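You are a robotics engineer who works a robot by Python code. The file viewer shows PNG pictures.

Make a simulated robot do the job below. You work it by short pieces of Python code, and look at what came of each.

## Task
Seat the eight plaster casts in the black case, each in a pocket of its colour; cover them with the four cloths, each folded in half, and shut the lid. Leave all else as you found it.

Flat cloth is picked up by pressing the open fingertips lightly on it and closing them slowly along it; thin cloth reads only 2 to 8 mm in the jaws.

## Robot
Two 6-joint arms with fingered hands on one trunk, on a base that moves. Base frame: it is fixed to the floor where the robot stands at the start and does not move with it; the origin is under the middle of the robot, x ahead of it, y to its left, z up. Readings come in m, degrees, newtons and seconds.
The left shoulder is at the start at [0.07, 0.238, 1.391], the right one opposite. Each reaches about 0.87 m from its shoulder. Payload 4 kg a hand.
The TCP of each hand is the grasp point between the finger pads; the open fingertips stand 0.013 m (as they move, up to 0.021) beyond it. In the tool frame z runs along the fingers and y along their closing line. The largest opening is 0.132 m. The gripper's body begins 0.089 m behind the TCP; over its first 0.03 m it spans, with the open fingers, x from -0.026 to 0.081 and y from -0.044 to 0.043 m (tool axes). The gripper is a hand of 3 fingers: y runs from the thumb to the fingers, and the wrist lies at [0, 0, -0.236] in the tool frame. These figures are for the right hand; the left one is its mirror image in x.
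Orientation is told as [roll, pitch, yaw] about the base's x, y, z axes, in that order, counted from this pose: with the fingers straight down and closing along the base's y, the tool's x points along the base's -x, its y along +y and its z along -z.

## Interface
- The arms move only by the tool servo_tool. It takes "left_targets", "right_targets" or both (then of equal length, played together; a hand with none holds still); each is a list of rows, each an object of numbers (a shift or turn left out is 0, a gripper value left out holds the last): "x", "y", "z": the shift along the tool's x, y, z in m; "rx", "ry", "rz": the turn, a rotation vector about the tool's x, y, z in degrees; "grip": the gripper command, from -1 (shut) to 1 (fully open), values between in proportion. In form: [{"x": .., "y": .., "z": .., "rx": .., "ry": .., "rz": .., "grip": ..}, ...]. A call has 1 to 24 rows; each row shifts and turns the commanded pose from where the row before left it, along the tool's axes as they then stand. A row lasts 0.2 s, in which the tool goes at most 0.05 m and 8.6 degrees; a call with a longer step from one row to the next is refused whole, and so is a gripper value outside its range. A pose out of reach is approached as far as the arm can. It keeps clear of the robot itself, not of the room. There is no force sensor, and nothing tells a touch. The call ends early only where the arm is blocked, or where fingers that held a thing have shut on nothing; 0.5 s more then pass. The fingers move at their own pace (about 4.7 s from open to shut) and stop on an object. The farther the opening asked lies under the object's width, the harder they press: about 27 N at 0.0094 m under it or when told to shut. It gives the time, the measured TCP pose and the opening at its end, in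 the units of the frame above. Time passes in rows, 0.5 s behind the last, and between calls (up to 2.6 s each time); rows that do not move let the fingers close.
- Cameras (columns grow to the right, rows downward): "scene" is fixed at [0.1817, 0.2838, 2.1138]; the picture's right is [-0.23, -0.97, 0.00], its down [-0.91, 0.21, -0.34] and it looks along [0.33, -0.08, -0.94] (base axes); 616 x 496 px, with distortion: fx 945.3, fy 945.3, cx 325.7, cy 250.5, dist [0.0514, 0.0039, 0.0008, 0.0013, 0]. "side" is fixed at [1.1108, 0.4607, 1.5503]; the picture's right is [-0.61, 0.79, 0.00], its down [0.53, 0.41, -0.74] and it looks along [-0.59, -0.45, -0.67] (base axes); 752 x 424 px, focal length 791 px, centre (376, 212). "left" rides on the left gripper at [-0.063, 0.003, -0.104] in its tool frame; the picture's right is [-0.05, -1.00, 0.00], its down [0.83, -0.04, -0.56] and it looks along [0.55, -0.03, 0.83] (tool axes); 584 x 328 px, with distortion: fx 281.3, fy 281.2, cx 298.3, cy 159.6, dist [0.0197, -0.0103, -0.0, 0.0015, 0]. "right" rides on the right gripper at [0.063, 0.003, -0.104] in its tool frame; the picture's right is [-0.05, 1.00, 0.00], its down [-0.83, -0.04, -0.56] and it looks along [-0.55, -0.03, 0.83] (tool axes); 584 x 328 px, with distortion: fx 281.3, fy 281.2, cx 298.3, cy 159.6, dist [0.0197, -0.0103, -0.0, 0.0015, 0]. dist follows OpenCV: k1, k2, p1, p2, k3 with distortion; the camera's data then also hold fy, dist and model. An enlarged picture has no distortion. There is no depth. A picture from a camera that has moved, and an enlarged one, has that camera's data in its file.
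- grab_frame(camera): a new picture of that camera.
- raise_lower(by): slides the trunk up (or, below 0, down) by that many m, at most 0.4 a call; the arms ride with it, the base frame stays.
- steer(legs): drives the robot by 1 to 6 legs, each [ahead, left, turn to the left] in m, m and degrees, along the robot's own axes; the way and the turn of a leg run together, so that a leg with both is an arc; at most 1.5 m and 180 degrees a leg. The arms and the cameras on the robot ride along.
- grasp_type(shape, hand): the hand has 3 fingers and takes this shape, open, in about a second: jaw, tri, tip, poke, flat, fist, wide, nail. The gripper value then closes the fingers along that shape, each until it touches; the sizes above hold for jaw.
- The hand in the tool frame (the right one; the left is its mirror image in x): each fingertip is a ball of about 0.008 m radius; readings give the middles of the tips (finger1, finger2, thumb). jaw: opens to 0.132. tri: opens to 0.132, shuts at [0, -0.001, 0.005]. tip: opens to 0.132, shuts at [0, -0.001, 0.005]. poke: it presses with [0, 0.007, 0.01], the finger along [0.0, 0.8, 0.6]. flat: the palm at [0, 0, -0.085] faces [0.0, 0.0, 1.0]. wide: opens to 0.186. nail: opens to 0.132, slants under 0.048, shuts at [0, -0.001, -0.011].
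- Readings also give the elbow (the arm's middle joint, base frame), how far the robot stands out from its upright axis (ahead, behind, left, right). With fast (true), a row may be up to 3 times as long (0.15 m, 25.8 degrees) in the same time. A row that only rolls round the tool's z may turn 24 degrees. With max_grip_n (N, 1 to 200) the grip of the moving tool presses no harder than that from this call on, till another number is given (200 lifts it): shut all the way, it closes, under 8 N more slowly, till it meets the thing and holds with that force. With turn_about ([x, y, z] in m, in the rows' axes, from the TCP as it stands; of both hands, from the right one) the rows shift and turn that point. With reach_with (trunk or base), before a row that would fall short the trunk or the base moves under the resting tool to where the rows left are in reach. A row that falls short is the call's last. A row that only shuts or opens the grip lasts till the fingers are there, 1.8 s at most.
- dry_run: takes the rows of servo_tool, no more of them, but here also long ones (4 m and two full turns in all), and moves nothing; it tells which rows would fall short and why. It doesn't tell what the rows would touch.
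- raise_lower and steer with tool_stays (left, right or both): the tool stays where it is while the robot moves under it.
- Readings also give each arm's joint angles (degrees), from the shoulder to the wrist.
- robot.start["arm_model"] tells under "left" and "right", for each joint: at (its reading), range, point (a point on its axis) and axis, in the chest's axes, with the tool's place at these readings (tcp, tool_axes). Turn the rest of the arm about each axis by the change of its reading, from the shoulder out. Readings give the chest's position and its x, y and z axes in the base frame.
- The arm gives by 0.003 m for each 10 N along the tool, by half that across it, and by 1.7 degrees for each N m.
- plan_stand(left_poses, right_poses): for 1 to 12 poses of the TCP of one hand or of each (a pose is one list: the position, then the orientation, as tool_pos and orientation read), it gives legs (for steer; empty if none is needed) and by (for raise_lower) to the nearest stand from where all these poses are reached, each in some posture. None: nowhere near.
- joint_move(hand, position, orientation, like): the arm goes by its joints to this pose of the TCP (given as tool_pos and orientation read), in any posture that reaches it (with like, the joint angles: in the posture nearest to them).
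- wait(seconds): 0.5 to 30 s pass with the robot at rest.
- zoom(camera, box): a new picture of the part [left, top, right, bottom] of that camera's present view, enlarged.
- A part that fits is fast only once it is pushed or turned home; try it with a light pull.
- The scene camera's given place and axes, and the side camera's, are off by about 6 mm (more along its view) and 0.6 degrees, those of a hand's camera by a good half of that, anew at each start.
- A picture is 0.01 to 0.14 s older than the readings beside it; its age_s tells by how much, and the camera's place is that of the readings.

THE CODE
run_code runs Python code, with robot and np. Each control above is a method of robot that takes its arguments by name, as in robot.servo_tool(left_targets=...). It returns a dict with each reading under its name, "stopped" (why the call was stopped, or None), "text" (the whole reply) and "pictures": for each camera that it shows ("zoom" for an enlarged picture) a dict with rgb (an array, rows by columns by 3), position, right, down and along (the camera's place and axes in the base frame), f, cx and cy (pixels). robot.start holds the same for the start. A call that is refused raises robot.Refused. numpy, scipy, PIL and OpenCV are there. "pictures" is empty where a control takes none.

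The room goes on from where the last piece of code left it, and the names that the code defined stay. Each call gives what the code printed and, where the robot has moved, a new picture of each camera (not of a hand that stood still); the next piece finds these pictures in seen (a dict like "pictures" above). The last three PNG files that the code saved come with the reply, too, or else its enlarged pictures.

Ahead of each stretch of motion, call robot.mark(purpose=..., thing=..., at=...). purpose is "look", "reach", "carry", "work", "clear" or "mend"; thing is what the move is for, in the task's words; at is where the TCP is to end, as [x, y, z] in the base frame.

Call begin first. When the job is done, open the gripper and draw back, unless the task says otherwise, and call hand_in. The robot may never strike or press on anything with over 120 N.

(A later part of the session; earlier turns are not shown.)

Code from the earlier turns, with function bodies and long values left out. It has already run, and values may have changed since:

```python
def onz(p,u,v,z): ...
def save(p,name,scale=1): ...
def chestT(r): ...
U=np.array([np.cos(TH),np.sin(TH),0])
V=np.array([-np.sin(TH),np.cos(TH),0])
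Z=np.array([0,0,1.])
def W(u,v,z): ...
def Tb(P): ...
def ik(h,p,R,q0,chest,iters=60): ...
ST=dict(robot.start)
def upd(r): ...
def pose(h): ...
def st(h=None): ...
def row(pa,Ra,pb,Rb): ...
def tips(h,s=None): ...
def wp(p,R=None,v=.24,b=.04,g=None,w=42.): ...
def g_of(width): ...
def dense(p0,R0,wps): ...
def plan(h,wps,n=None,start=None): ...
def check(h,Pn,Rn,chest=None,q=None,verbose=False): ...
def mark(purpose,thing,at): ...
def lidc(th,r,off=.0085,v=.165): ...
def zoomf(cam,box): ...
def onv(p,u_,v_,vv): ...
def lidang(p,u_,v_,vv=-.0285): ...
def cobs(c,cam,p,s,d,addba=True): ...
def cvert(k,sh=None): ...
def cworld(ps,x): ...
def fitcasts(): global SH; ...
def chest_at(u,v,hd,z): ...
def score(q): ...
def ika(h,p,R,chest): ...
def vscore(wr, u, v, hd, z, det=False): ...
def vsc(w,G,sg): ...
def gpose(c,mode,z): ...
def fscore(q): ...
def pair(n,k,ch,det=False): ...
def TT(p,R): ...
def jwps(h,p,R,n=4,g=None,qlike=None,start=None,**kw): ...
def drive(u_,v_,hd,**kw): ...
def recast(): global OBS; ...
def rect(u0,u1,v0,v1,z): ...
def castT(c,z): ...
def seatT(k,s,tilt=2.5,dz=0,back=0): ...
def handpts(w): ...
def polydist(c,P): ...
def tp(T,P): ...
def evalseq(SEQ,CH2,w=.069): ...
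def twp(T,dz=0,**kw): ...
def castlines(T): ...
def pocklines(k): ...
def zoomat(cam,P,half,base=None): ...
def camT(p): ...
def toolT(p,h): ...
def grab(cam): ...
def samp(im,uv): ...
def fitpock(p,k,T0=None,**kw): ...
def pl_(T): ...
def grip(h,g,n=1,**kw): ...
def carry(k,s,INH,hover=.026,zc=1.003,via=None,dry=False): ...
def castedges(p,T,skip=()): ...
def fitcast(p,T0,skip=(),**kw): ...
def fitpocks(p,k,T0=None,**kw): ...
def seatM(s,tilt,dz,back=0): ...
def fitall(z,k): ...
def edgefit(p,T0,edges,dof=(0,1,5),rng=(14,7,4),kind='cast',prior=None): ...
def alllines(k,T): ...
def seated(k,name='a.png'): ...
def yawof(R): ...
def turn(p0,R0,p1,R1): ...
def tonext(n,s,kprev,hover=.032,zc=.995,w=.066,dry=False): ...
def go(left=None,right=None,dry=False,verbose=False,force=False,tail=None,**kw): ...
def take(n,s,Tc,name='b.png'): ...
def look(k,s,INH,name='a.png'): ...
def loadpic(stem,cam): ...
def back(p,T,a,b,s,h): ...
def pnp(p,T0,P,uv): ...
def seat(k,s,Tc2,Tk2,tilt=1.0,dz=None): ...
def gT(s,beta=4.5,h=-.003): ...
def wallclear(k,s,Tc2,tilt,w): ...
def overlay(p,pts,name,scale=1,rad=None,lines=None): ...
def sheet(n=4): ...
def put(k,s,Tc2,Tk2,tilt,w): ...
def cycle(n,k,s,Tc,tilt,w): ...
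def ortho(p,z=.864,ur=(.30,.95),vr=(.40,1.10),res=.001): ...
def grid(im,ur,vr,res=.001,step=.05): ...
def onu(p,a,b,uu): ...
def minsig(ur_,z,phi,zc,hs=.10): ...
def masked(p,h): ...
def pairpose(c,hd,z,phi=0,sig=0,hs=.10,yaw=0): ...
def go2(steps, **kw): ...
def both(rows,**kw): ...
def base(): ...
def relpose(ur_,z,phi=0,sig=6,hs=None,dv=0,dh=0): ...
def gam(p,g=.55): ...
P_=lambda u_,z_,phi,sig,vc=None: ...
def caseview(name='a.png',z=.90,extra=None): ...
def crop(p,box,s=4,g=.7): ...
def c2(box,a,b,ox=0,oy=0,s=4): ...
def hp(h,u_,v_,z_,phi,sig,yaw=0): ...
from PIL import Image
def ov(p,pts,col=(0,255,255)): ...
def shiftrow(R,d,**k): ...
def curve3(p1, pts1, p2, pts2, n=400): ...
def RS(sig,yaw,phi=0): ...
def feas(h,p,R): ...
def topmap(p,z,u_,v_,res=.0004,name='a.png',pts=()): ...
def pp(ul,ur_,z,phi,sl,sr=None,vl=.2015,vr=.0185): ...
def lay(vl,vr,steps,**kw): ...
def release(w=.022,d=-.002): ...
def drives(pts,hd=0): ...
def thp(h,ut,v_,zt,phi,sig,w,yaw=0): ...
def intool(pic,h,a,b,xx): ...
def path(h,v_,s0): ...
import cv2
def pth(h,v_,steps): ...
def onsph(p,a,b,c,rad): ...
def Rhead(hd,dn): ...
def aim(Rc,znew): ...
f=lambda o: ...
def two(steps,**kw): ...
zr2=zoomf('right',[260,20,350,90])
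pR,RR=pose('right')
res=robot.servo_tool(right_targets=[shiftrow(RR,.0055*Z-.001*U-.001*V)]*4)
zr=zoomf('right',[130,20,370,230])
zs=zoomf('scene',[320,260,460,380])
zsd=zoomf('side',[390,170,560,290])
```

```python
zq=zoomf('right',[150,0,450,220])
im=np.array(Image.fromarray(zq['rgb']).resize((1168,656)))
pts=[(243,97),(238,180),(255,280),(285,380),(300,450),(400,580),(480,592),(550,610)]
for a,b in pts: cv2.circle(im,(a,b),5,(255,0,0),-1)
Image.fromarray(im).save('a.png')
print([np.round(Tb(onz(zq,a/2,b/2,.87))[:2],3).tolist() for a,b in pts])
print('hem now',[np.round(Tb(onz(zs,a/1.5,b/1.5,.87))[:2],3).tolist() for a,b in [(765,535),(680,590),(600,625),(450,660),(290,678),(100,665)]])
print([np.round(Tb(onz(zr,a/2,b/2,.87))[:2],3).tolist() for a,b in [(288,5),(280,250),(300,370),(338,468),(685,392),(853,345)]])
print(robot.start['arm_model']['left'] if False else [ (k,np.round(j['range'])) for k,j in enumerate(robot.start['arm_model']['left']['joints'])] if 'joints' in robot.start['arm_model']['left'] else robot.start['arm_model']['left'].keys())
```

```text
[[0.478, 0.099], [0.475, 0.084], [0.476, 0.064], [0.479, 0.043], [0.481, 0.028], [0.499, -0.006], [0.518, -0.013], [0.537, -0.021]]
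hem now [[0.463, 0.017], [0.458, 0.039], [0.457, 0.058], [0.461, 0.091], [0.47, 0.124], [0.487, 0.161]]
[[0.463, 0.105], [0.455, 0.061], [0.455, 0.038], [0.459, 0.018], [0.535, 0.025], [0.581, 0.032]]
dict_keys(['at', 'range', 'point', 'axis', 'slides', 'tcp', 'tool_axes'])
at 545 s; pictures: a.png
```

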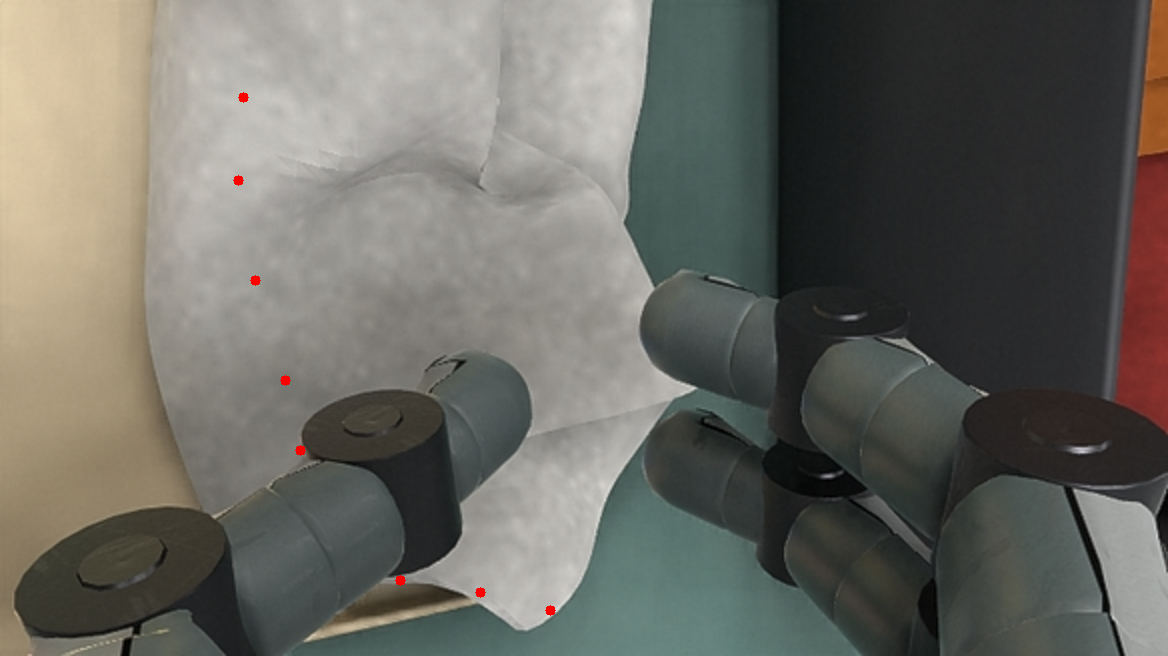

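```python
a0=thp('right',.466,.05,.895,18,20,.036); a=thp('right',.466,.05,.874,17,20,.036)
print(feas('right',*a0),feas('right',*a))
mark('mend','white cloth',a[0])
go(left=[wp(*hp('left',.505,.215,.925,14,7),v=.05)],right=[wp(*a0,v=.08,w=20,b=.008,g=g_of(.036)),wp(*a,v=.03,g=g_of(.036))])
st(); print([np.round(Tb(t),4) for t in tips('right')])
r=grab('right'); save(r,'a.png',2)
```

```text
(True, array([ 35., -13.,   0.,  64.,   8., -81.,   2.])) (True, array([ 36., -12.,   0.,  59.,   9., -78.,   2.]))
left 7 rows; ik err 0.0000 margin 12 q2min -11 q4min 60 |q6|min 86 step 1 shelf 0.251 end [ 42. -11.   0.  60.  -2. -87.   5.]
right 7 rows; ik err 0.0000 margin 11 q2min -12 q4min 59 |q6|min 78 step 2 shelf 0.282 end [ 36. -12.   0.  59.   9. -78.   2.]
left at [0.5051 0.215  0.925 ] err mm [ 0.1 -0.   0. ] w 0.0 t 546.6
right at [0.491  0.0494 0.8873] err mm [0.3 0.8 1.6] w 0.0359 t 546.6
left T [0.5051 0.215  0.925 ] ori [14.4, -6.9, -84.6] w 0.0 q [41.1, -11.0, 0.0, 61.3, -2.7, -87.8, 5.0]
right T [0.491  0.0494 0.8873] ori [18.0, 19.1, -76.5] w 0.0359 q [35.5, -12.0, 0.0, 60.9, 8.8, -78.5, 1.8]
t 546.6 base [-0.1786, 0.0779, 7.2] chest [-0.1756, 0.081, 1.3304]
[array([0.5146, 0.0618, 0.8951]), array([0.5194, 0.0404, 0.8863]), array([0.4678, 0.0501, 0.8756])]
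at 547 s; pictures: scene, right, left, side, a.png
```

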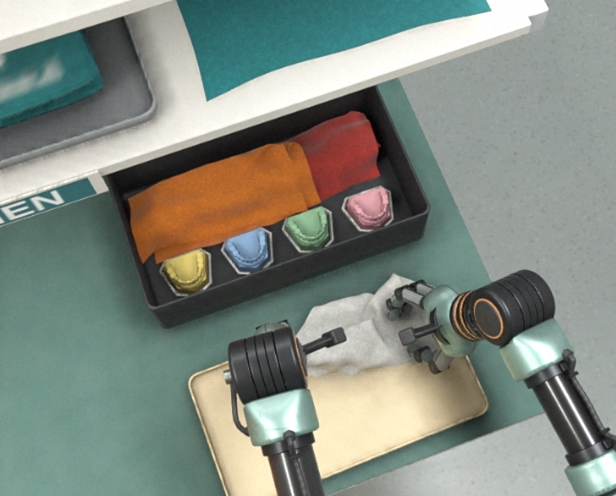

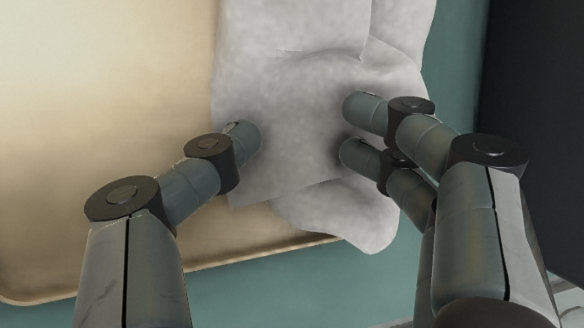

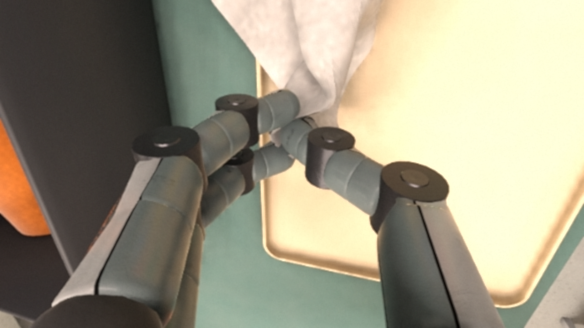

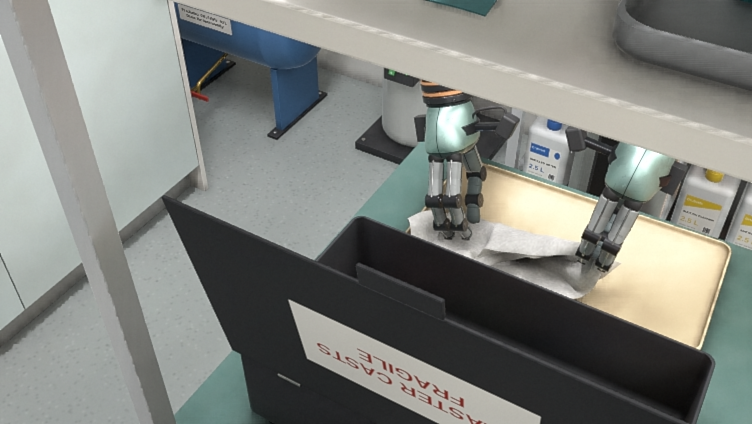

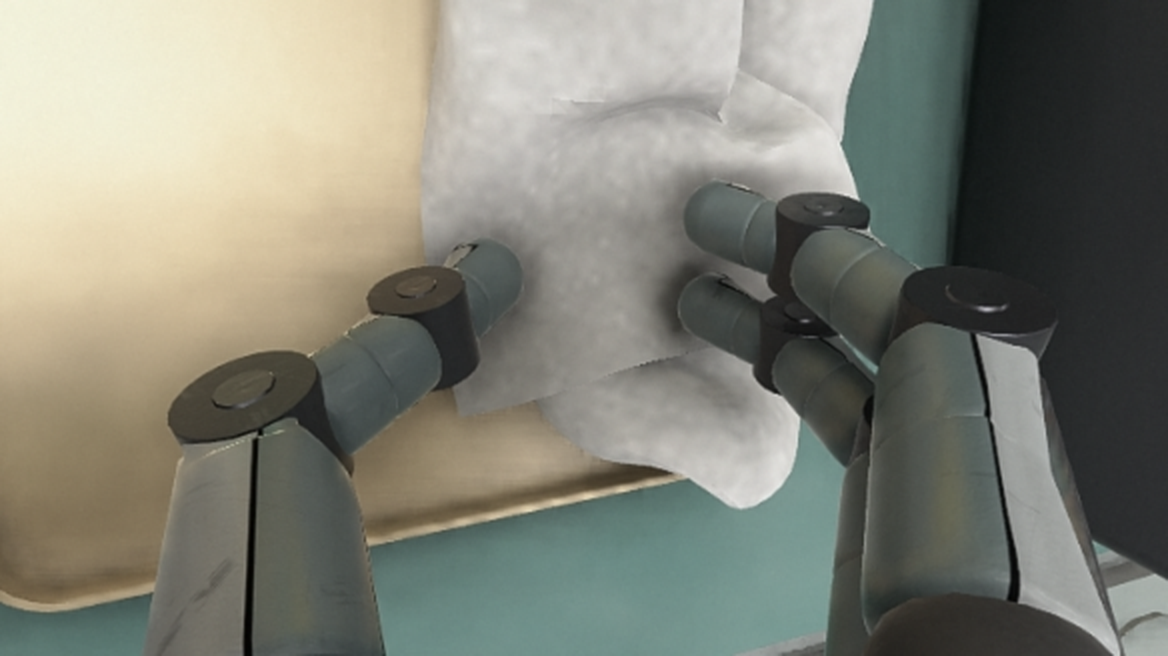

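```python
mark('mend','white cloth',W(.455,.066,.887))
res=robot.steer(legs=[[-.034,.017,0]]); upd(res); print(res['stopped'],base()); st(); print([np.round(Tb(t),4) for t in tips('right')])
r=grab('right'); save(r,'a.png',2)
zs=zoomf('scene',[320,260,480,400]); save(zs,'b.png',1.5)
```

```text
None (np.float64(-0.19894594883759048), np.float64(0.11826711056380311), 0.0)
left T [0.4718 0.2316 0.9251] ori [14.4, -6.9, -84.7] w 0.0 q [41.2, -11.0, 0.0, 61.2, -2.7, -87.7, 5.0]
right T [0.4577 0.0662 0.8871] ori [17.9, 19.1, -76.6] w 0.0366 q [35.7, -12.0, 0.0, 60.5, 8.9, -78.5, 1.8]
t 548.1 base [-0.2122, 0.0924, 7.2] chest [-0.2111, 0.0935, 1.3303]
[array([0.4813, 0.0786, 0.8949]), array([0.4862, 0.0572, 0.886 ]), array([0.4345, 0.067 , 0.8754])]
at 548 s; pictures: scene, right, left, side, a.png, b.png
```

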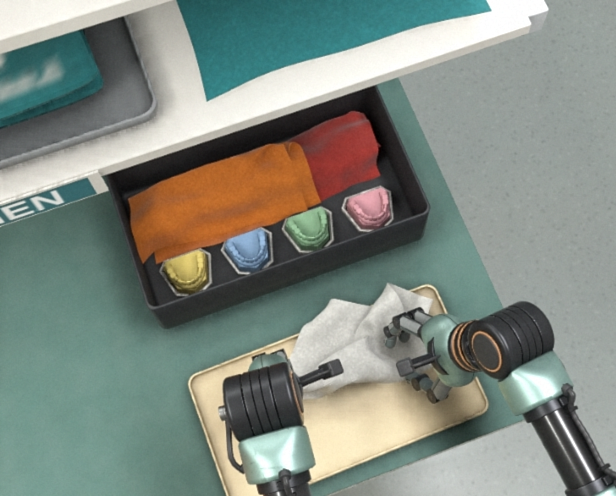

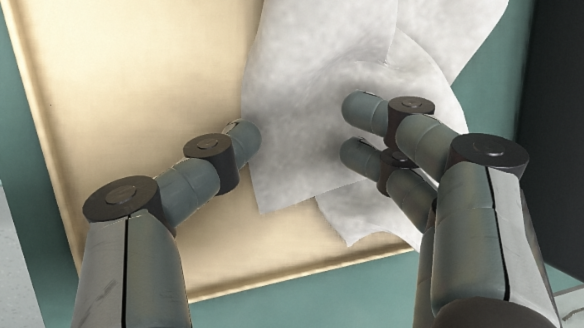

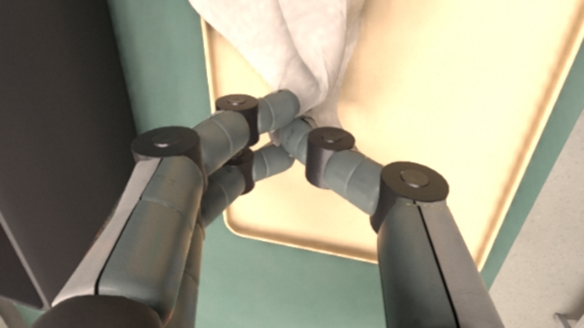

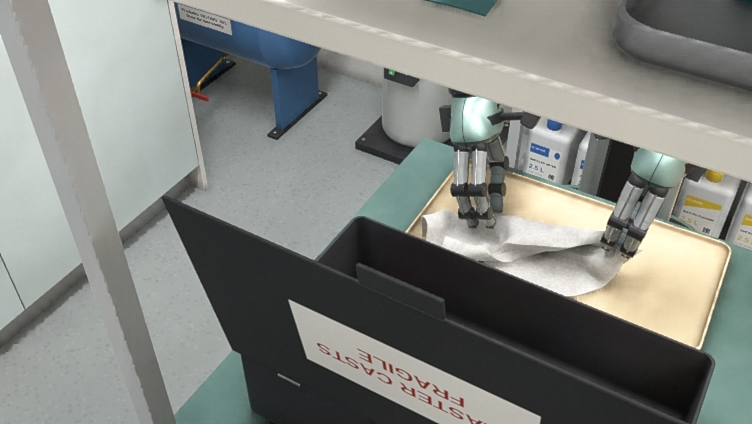

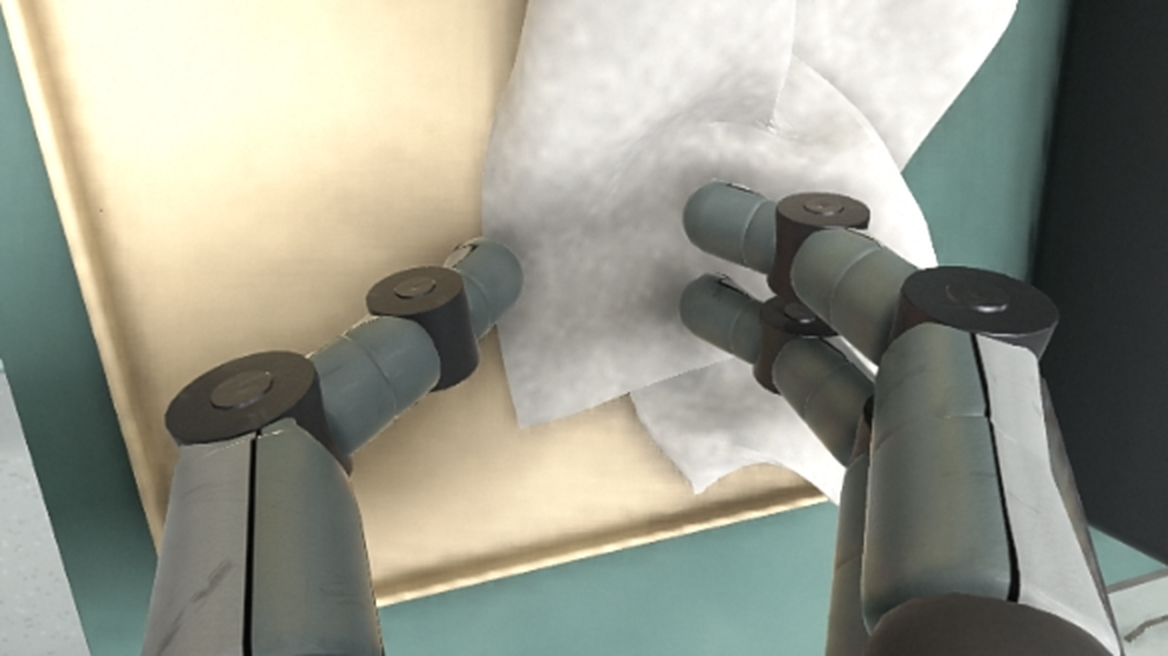

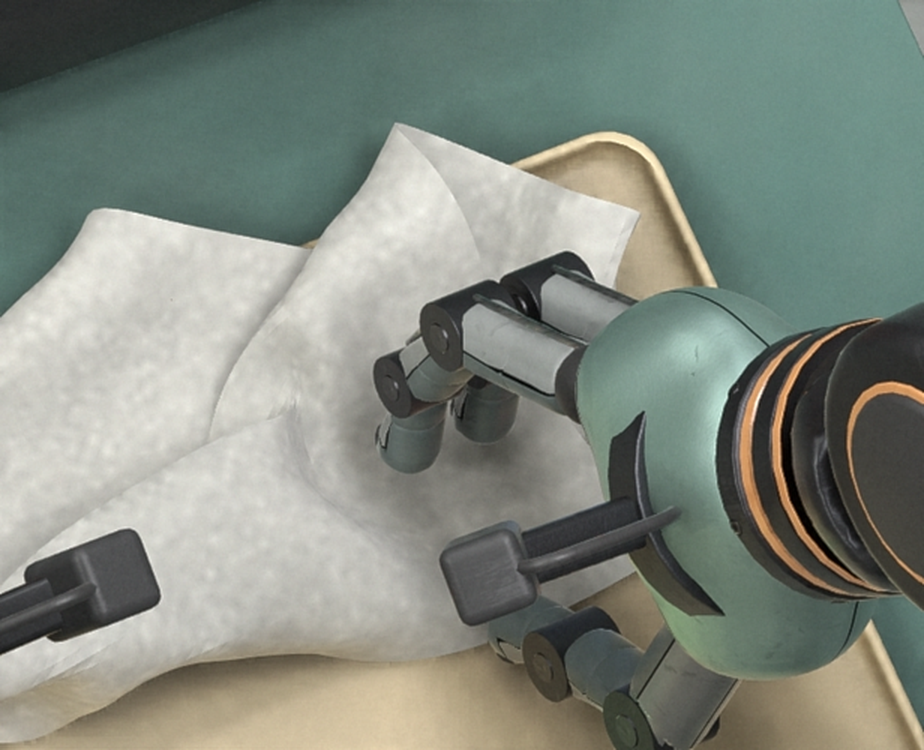

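```python
print([np.round(Tb(onz(r,a/2,b/2,.868))[:2],3).tolist() for a,b in [(520,427),(497,330),(482,200),(497,110),(525,5),(630,395),(695,492),(620,170)]])
for yaw in (90,80,70):
    for sg in (0,):
        p,Rr=hp('right',.452,.066,.878,0,sg,yaw); print(yaw,np.round(Rr[:,1]@V,2),feas('right',p,Rr))
p,Rr=hp('right',.452,.066,.878,0,0,-90); print(feas('right',p,Rr))
print(robot.start['arm_model']['right']['range'])
```

```text
[[0.439, 0.024], [0.435, 0.051], [0.434, 0.083], [0.44, 0.103], [0.448, 0.125], [0.47, 0.029], [0.489, -0.005], [0.469, 0.089]]
90 1.0 (False, array([ 63., -17.,   0.,  13.,  -8., -77., -73.]))
80 0.98 (False, array([ 65., -16.,   0.,   8.,  -7., -75., -62.]))
70 0.94 (False, array([ 68., -16.,   0.,   3.,  -7., -72., -52.]))
(False, array([ 59., -17.,   0.,  20.,  -9., -81., 107.]))
[[-66.0, 170.0], [-23.0, 147.0], [0.0, 0.0], [2.0, 144.0], [-164.0, 164.0], [-115.0, 115.0], [-172.0, 172.0]]
at 548 s; pictures: scene, side
```

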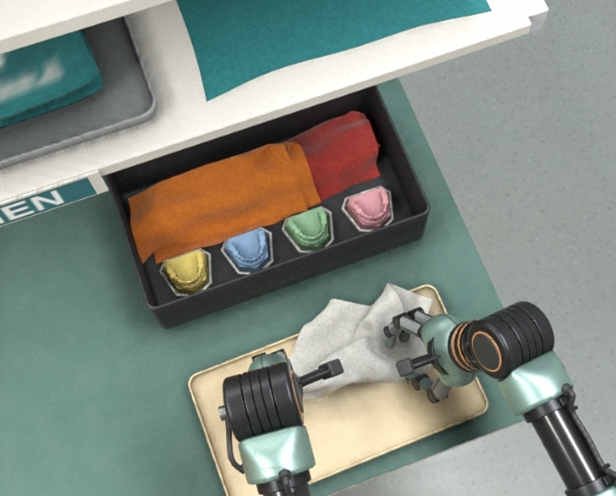

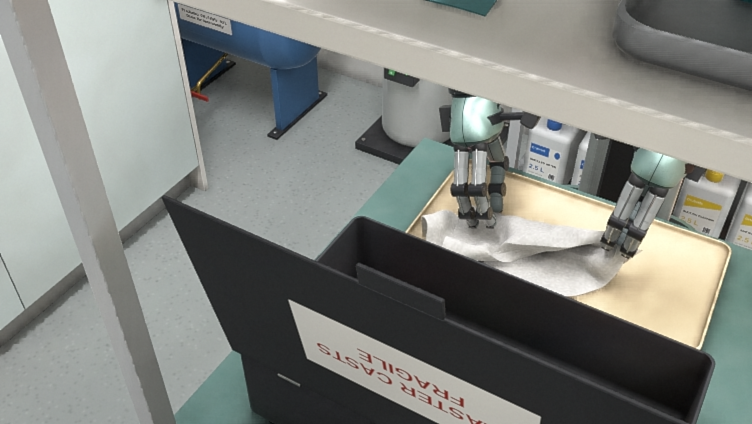

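```python
st()
```

```text
left T [0.4718 0.2316 0.9251] ori [14.4, -6.9, -84.7] w 0.0 q [41.2, -11.0, 0.0, 61.2, -2.7, -87.7, 5.0]
right T [0.4577 0.0662 0.8871] ori [17.9, 19.1, -76.6] w 0.0366 q [35.7, -12.0, 0.0, 60.5, 8.9, -78.5, 1.8]
t 548.1 base [-0.2122, 0.0924, 7.2] chest [-0.2111, 0.0935, 1.3303]
at 548 s; pictures: none, as the robot has not moved
```

```python
ps={c:grab(c) for c in ['scene','side','left','right']}
save(ps['scene'],'a.png',1.6);save(ps['side'],'b.png',1.5)
A=np.vstack([ps['left']['rgb'],ps['right']['rgb']]);save(A,'c.png',1.8)
```

```text
at 548 s; pictures: a.png, b.png, c.png
```

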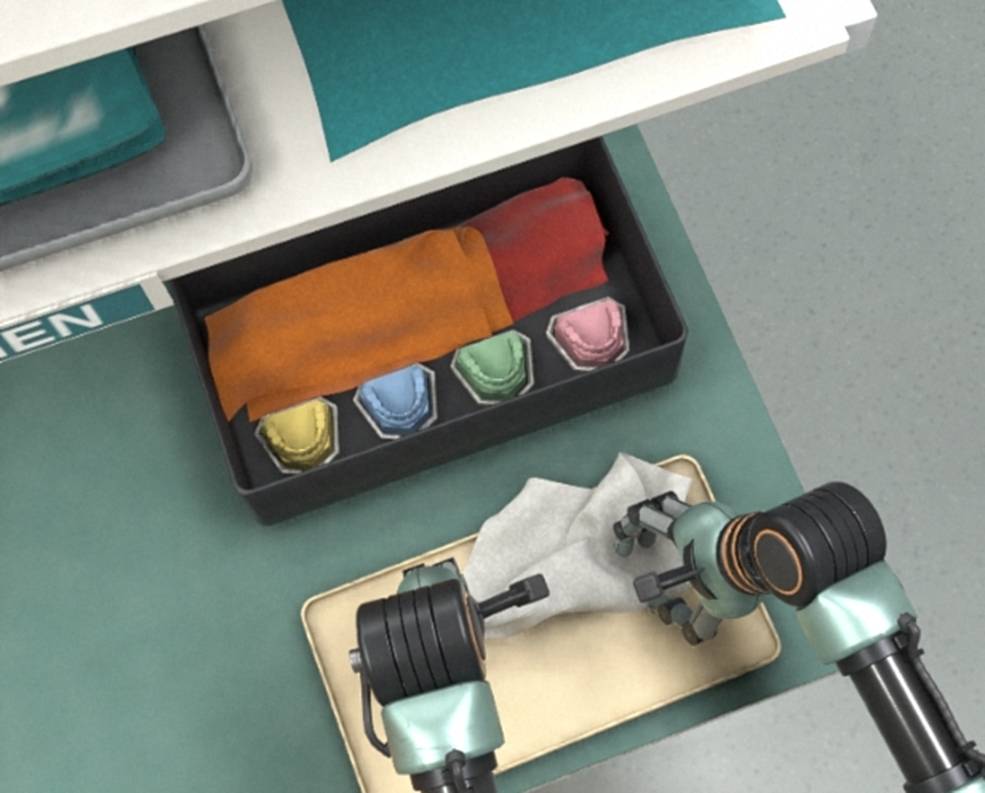

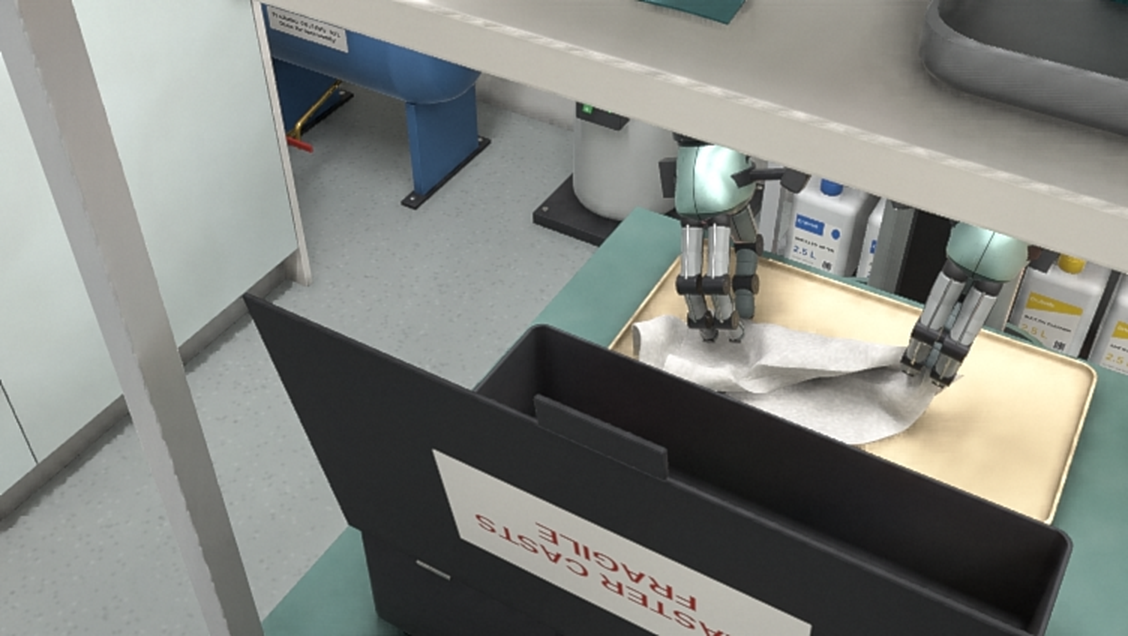

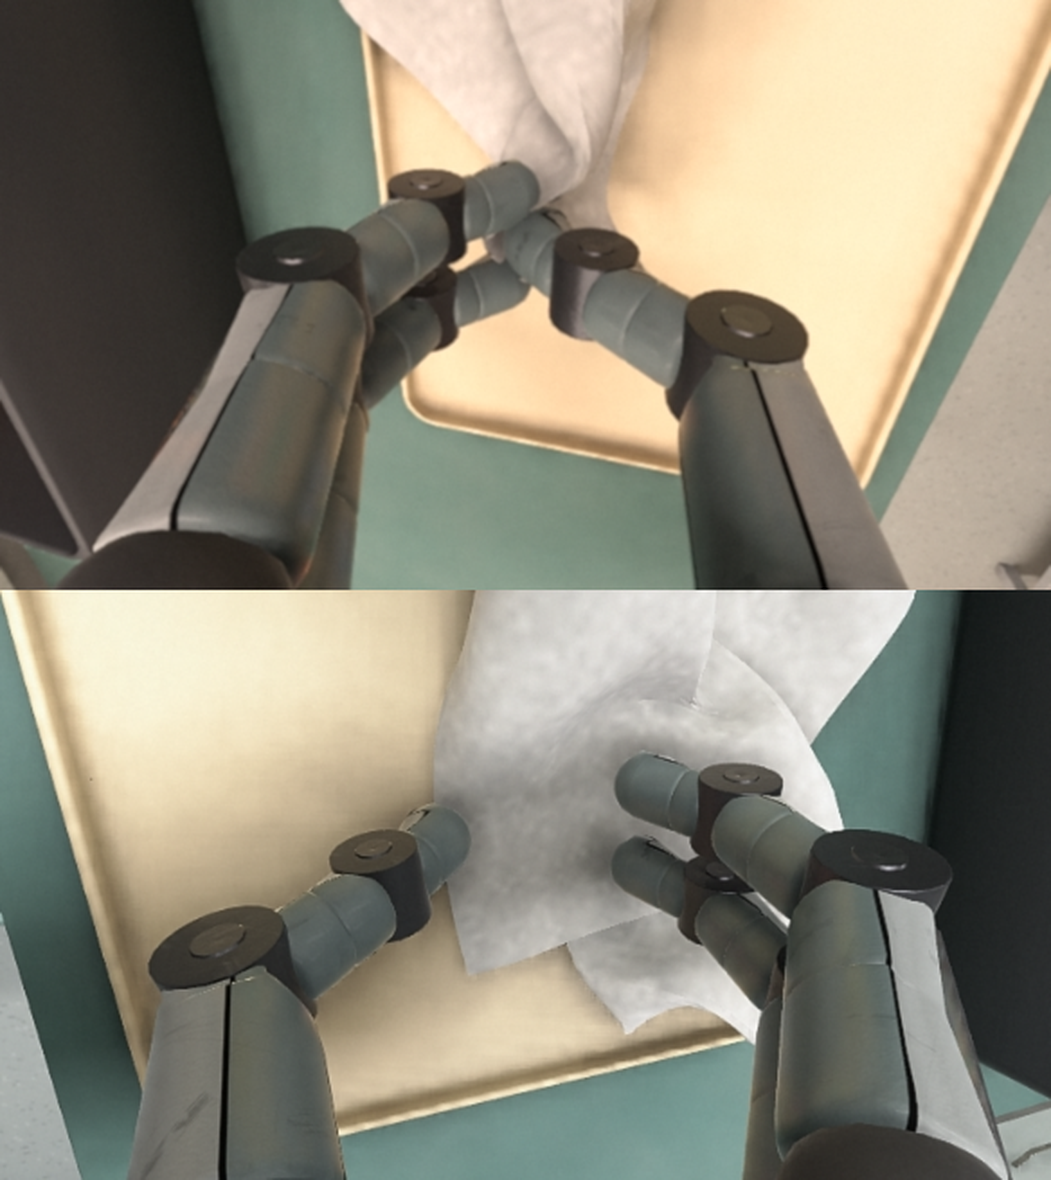

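```python
def qat(h,p,R,bu,bv,tz,q0=None):
    C=chestT(ST).copy();ub,vb,_=base();C[:3,3]+=U*(bu-ub)+V*(bv-vb);C[2,3]=tz
    q,e=ik(h,p,R,np.array(ST[h+'_joint angles'],float) if q0 is None else q0,C,200);return q.round(0),round(e,4)
for bu,bv,tz in [(-.199,.118,1.33),(-.199,.118,1.27),(-.17,.16,1.33),(-.17,.16,1.28),(-.15,.16,1.33),(-.199,.16,1.27)]:
    print(bu,bv,tz)
    for yaw in (90,-90):
        print('  pinch',yaw,qat('right',*hp('right',.454,.066,.878,3,2,yaw),bu,bv,tz))
    print('  left now',qat('left',*pose('left'),bu,bv,tz))
    print('  hang',qat('right',*hp('right',.57,.075,1.10,18,8,90),bu,bv,tz),qat('left',*hp('left',.57,.235,1.10,18,8),bu,bv,tz))
    print('  end',qat('right',*hp('right',.39,.075,.89,5,15,90),bu,bv,tz),qat('left',*hp('left',.39,.235,.89,5,15),bu,bv,tz))
```

```text
-0.199 0.118 1.33
  pinch 90 (array([ 62., -16.,   0.,  15.,  -7., -74., -74.]), np.float64(0.0))
  pinch -90 (array([ 62., -16.,   0.,  14.,  -7., -74., 106.]), np.float64(0.0))
  left now (array([ 42., -11.,   0.,  60.,  -2., -87.,   5.]), np.float64(0.0))
  hang (array([ 76., -15.,   0.,  25.,  -0., -82., -77.]), np.float64(0.0127)) (array([ 78.,  -8.,   0.,  23.,   4., -82.,   6.]), np.float64(0.0))
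  end (array([ 32., -17.,   0.,  68.,  -0., -94., -82.]), np.float64(0.0)) (array([ 31.,  -8.,   0.,  72.,   8., -98.,   4.]), np.float64(0.0))
-0.199 0.118 1.27
  pinch 90 (array([ 55., -18.,   0.,  38.,  -9., -91., -76.]), np.float64(0.0))
  pinch -90 (array([ 55., -18.,   0.,  38.,  -9., -91., 104.]), np.float64(0.0))
  left now (array([ 45., -11.,   0.,  66.,  -3., -96.,   5.]), np.float64(0.0))
  hang (array([ 81., -15.,   0.,  27.,   1., -88., -76.]), np.float64(0.0141)) (array([ 86.,  -8.,   0.,  18.,   5., -85.,   7.]), np.float64(0.0))
  end (array([  35.,  -18.,    0.,   75.,   -1., -103.,  -81.]), np.float64(0.0)) (array([  33.,   -8.,    0.,   79.,    8., -107.,    6.]), np.float64(0.0))
-0.17 0.16 1.33
  pinch 90 (array([ 43., -14.,   0.,  50.,  -9., -90., -81.]), np.float64(0.0))
  pinch -90 (array([ 43., -14.,   0.,  50.,  -9., -90.,  99.]), np.float64(0.0))
  left now (array([ 37., -17.,   0.,  67.,  -8., -89.,   6.]), np.float64(0.0))
  hang (array([ 67., -12.,   0.,  44.,  -0., -92., -81.]), np.float64(0.0)) (array([ 67., -13.,   0.,  43.,  -0., -92.,  10.]), np.float64(0.0))
  end (array([ 26., -13.,   0.,  80.,   3., -99., -85.]), np.float64(0.0)) (array([ 26., -14.,   0.,  79.,   2., -99.,   5.]), np.float64(0.0))
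-0.17 0.16 1.28
  pinch 90 (array([ 43., -15.,   0.,  58., -10., -99., -82.]), np.float64(0.0))
  pinch -90 (array([ 43., -15.,   0.,  58., -10., -99.,  99.]), np.float64(0.0))
  left now (array([ 39., -18.,   0.,  72.,  -9., -97.,   6.]), np.float64(0.0))
  hang (array([ 72., -12.,   0.,  43.,   1., -96., -80.]), np.float64(0.0)) (array([ 73., -13.,   0.,  42.,   1., -96.,  11.]), np.float64(0.0))
  end (array([  28.,  -14.,    0.,   85.,    2., -107.,  -84.]), np.float64(0.0)) (array([  28.,  -15.,    0.,   85.,    1., -107.,    6.]), np.float64(0.0))
-0.15 0.16 1.33
  pinch 90 (array([ 37., -16.,   0.,  59., -11., -94., -82.]), np.float64(0.0))
  pinch -90 (array([ 38., -16.,   0.,  59., -11., -94.,  98.]), np.float64(0.0))
  left now (array([ 32., -18.,   0.,  74., -10., -92.,   5.]), np.float64(0.0))
  hang (array([ 62., -13.,   0.,  54.,  -2., -98., -81.]), np.float64(0.0)) (array([ 62., -14.,   0.,  54.,  -2., -97.,   9.]), np.float64(0.0))
  end (array([  22.,  -14.,    0.,   85.,    1., -101.,  -86.]), np.float64(0.0)) (array([  22.,  -15.,    0.,   85.,    0., -101.,    4.]), np.float64(0.0))
-0.199 0.16 1.27
  pinch 90 (array([ 52., -14.,   0.,  45.,  -7., -94., -80.]), np.float64(0.0))
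  pinch -90 (array([ 52., -14.,   0.,  45.,  -7., -94., 100.]), np.float64(0.0))
  left now (array([ 46., -16.,   0.,  63.,  -6., -94.,   8.]), np.float64(0.0))
  hang (array([ 90., -11.,   0.,   9.,   5., -80., -80.]), np.float64(0.01)) (array([ 81., -12.,   0.,  27.,   3., -89.,  11.]), np.float64(0.006))
  end (array([  34.,  -13.,    0.,   78.,    4., -106.,  -83.]), np.float64(0.0)) (array([  34.,  -14.,    0.,   77.,    3., -105.,    7.]), np.float64(0.0))
at 548 s; pictures: none, as the robot has not moved
```

```python
for v_ in (.060,.066):
  for ph,sg in [(3,2),(5,3),(5,4),(7,3),(7,5),(4,6)]:
    print(v_,ph,sg,feas('right',*hp('right',.457,v_,.878,ph,sg,90)))
topmap(ps['right'],.868,(.40,.56),(-.02,.16),res=.0002,name='a.png')
```

```text
0.06 3 2 (True, array([ 65., -16.,   0.,   9.,  -6., -71., -74.]))
0.06 5 3 (True, array([ 54., -16.,   0.,  28.,  -8., -78., -76.]))
0.06 5 4 (True, array([ 54., -16.,   0.,  30.,  -6., -79., -77.]))
0.06 7 3 (True, array([ 50., -16.,   0.,  35.,  -9., -80., -77.]))
0.06 7 5 (True, array([ 50., -16.,   0.,  37.,  -7., -80., -78.]))
0.06 4 6 (True, array([ 55., -15.,   0.,  27.,  -3., -78., -78.]))
0.066 3 2 (True, array([ 63., -16.,   0.,  12.,  -6., -73., -74.]))
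0.066 5 3 (True, array([ 55., -16.,   0.,  26.,  -8., -77., -76.]))
0.066 5 4 (True, array([ 55., -16.,   0.,  28.,  -7., -78., -76.]))
0.066 7 3 (True, array([ 51., -17.,   0.,  34.,  -9., -79., -76.]))
0.066 7 5 (True, array([ 50., -16.,   0.,  36.,  -7., -79., -78.]))
0.066 4 6 (True, array([ 56., -15.,   0.,  26.,  -4., -77., -77.]))
at 548 s; pictures: scene, side, a.png
```

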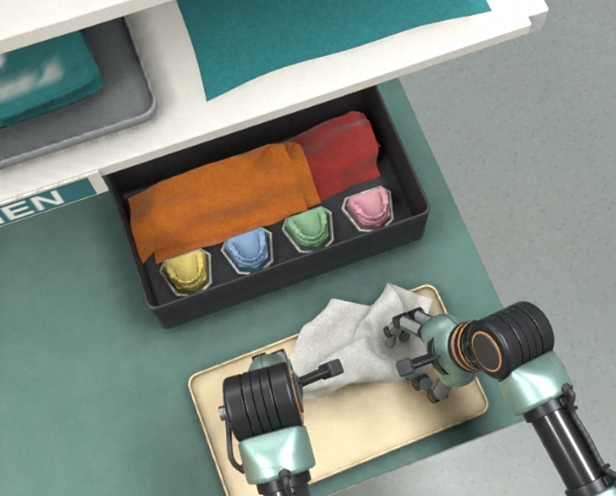

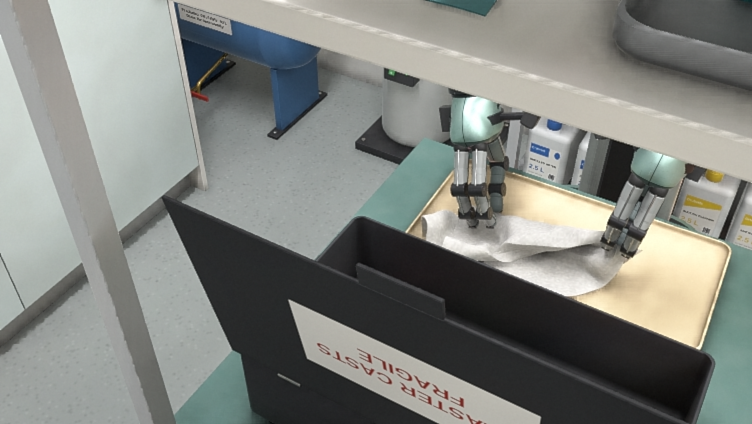

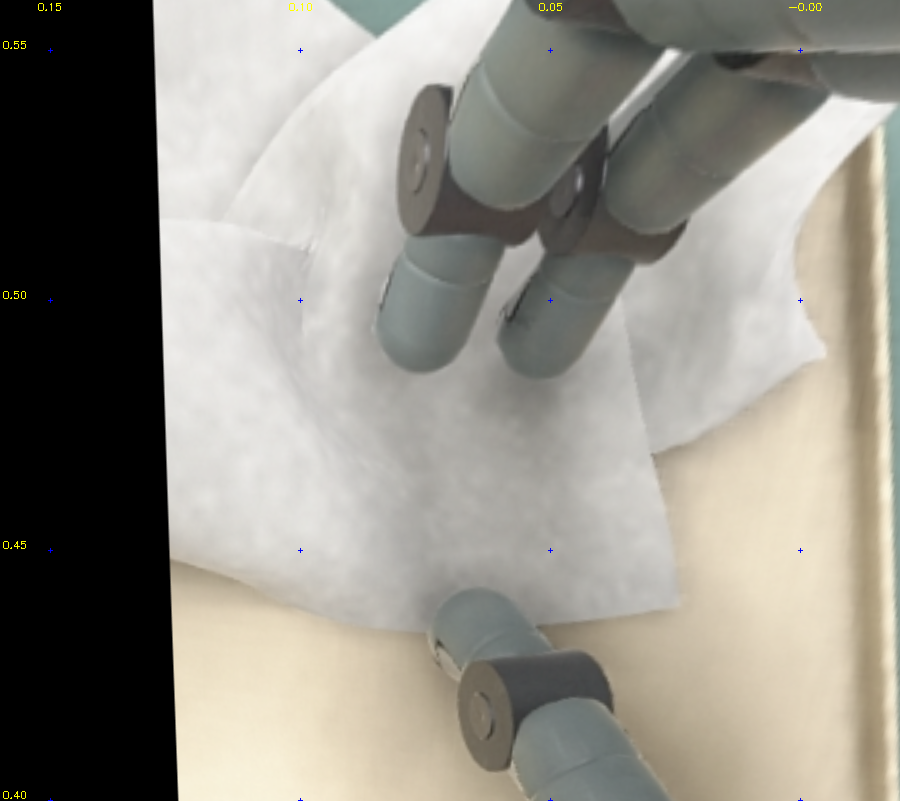

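```python
pe,Re=hp('right',.456,.066,.8795,5,3,90)
mark('mend','white cloth',pe)
go(right=[wp(*hp('right',.456,.066,.905,14,16,12),v=.1,b=.015),wp(*hp('right',.456,.066,.905,6,4,85),v=.1,b=.015),wp(pe,Re,v=.05)])
print(Tb(tips('right')).round(4))
pr=grab('right');topmap(pr,.868,(.40,.56),(-.02,.16),res=.0002,name='a.png')
```

```text
right 14 rows; ik err 0.0000 margin 6 q2min -17 q4min 28 |q6|min 78 step 7 shelf 0.274 end [ 55. -17.   0.  28.  -8. -78. -76.]
right at [0.4569 0.0659 0.8807] err mm [ 0.9 -0.1  1.2] w 0.0352 t 551.6
[[0.4453 0.0909 0.8772]
 [0.4688 0.093  0.8775]
 [0.4577 0.0393 0.8751]]
at 552 s; pictures: scene, right, side, a.png
```

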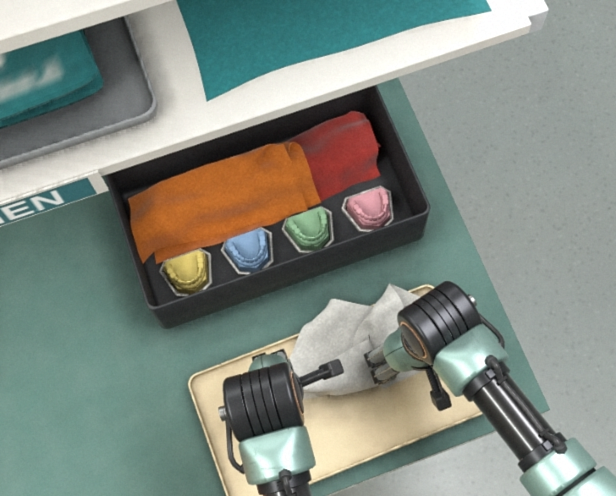

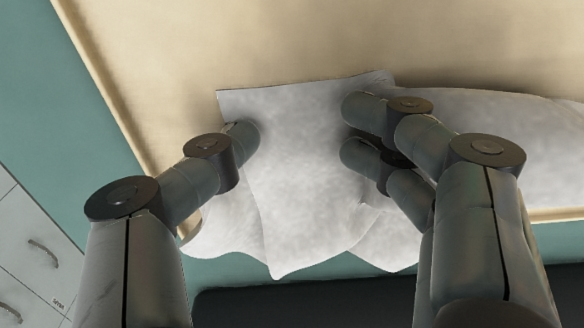

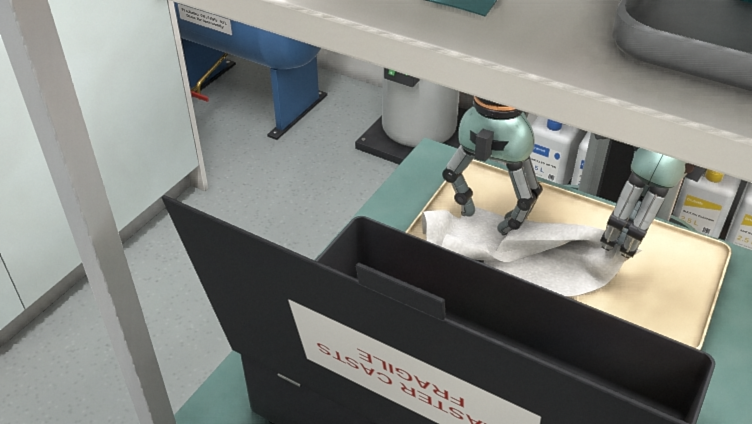

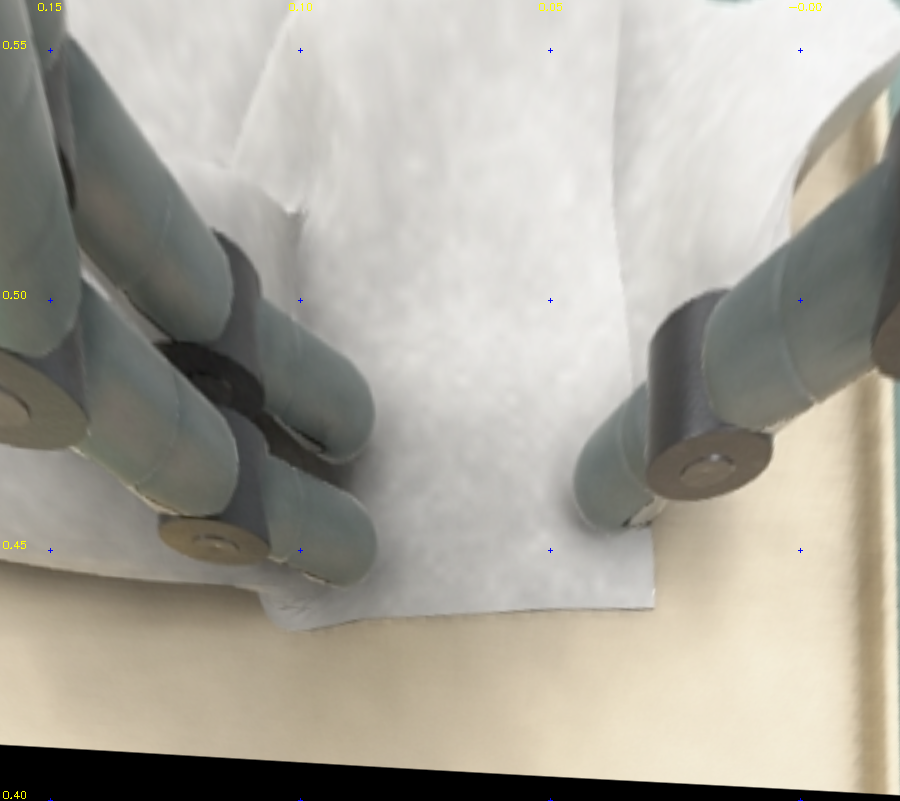

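```python
p0,R0=pose('right');p1,R1=hp('right',.456,.066,.8797,5,1,90)
r0=row(p0,R0,p0+Z*-.0008,R1)
print(r0,robot.dry_run(right_targets=[r0])['text'][:200])
upd(robot.servo_tool(right_targets=[r0,dict(),dict(grip=-1.),dict(grip=-1.),dict(grip=-1.)]))
st('right');print(Tb(tips('right')).round(4))
save(grab('right'),'a.png',1.8);save(zoomf('side',[400,150,680,310]),'b.png')
```

```text
{'x': 7.111543749315524e-05, 'y': -4.031411674901936e-05, 'z': 0.0007958123940608995, 'rx': 1.9088015455293257, 'ry': 0.09655700300898702, 'rz': 0.10296164922057426} every row is in reach
right fingertips at the last pose, as now bent (base frame): [[0.43, 0.147, 0.873], [0.454, 0.15, 0.875], [0.448, 0.096, 0.874]]
right T [0.458  0.066  0.8798] ori [1.2, -5.0, 7.5] w 0.0 q [54.0, -17.2, 0.0, 29.6, -10.2, -79.6, -75.4]
t 554.6 base [-0.2123, 0.0925, 7.2] chest [-0.2104, 0.0934, 1.3303]
[[0.4467 0.0767 0.8769]
 [0.4704 0.0734 0.8755]
 [0.4587 0.0633 0.8759]]
at 555 s; pictures: scene, right, side, a.png, b.png
```

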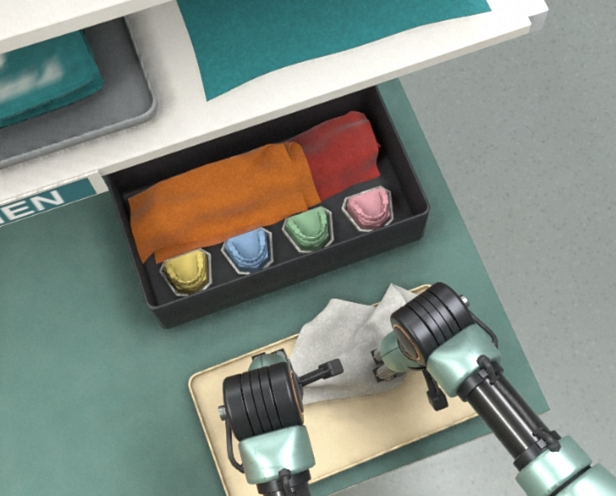

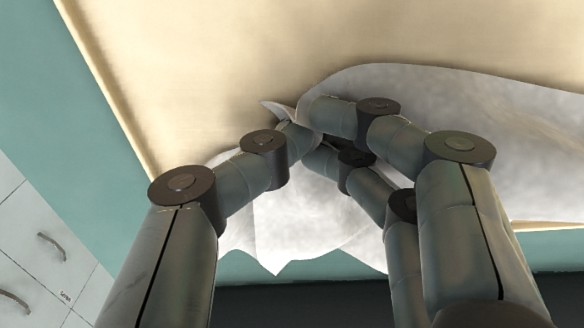

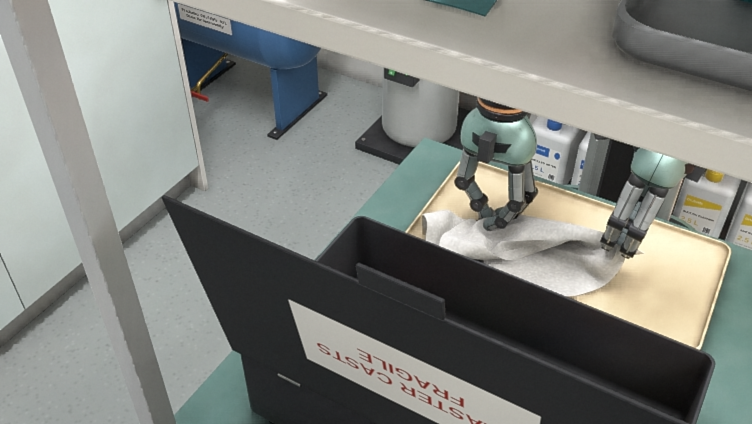

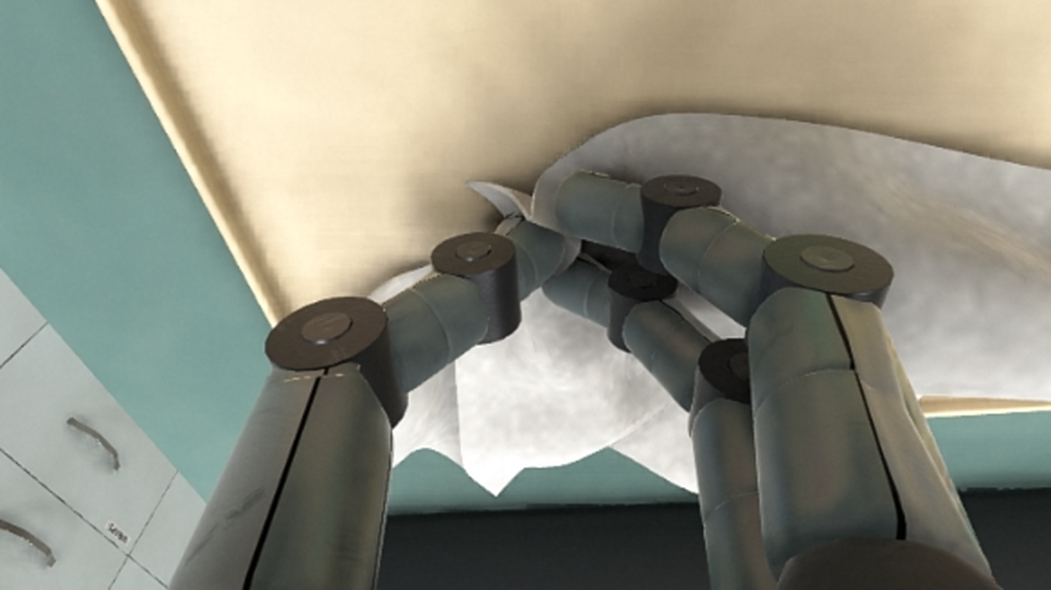

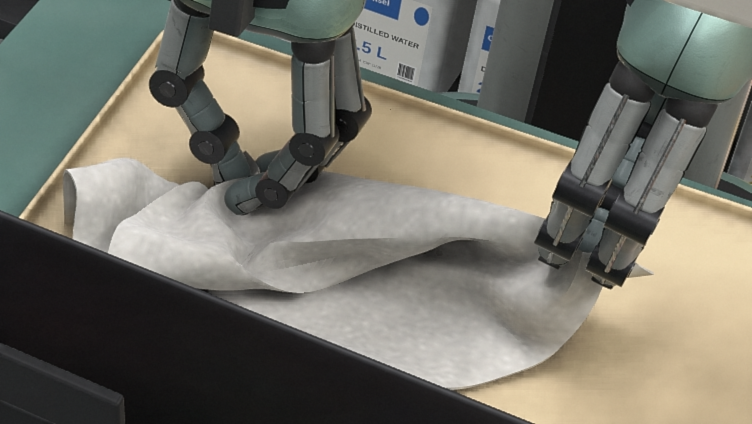

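```python
mark('mend','white cloth',W(.475,.075,.95))
two_=[(hp('left',.474,.230,.935,14,7),hp('right',.463,.069,.905,8,3,90),.06),(hp('left',.485,.228,.955,14,7),hp('right',.478,.074,.955,13,6,90),.09)]
go(left=[wp(*a_,v=s_) for a_,b_,s_ in two_],right=[wp(*b_,v=s_) for a_,b_,s_ in two_])
print(np.array(ST['right_fingertips']).round(4))
save(grab('right'),'a.png',1.8);save(zoomf('side',[400,120,680,310]),'b.png');save(grab('left'),'c.png',1.5)
```

```text
left 6 rows; ik err 0.0000 margin 12 q2min -11 q4min 57 |q6|min 88 step 1 shelf 0.243 end [ 46. -11.   0.  57.  -2. -89.   6.]
right 6 rows; ik err 0.0000 margin 5 q2min -18 q4min 32 |q6|min 80 step 6 shelf 0.245 end [ 49. -18.   0.  51.  -9. -87. -79.]
right hand would fall short: row 5, 6 (row 5: the arm would meet the robot's body; short by 0.006 m and 1.0 degrees; the last pose is in reach with the trunk moved by -0.15 m; with reach_with the robot looks for a place from which the rows are in reach)
left fingertips at the last pose, as now bent (base frame): [[0.461, 0.275, 0.952], [0.459, 0.299, 0.952], [0.452, 0.286, 0.951]]
right fingertips at the last pose, as now bent (base frame): [[0.451, 0.143, 0.95], [0.476, 0.142, 0.951], [0.465, 0.13, 0.949]]
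Traceback (most recent call last):
  File "code288", line 4, in <module>
    go(left=[wp(*a_,v=s_) for a_,b_,s_ in two_],right=[wp(*b_,v=s_) for a_,b_,s_ in two_])
    ~~^^^^^^^^^^^^^^^^^^^^^^^^^^^^^^^^^^^^^^^^^^^^^^^^^^^^^^^^^^^^^^^^^^^^^^^^^^^^^^^^^^^^
  File "code54", line 11, in go
    if 'fall short' in tx: print(tx);raise RuntimeError('dry run')
                                     ^^^^^^^^^^^^^^^^^^^^^^^^^^^^^
RuntimeError: dry run
at 555 s; pictures: scene, side
```

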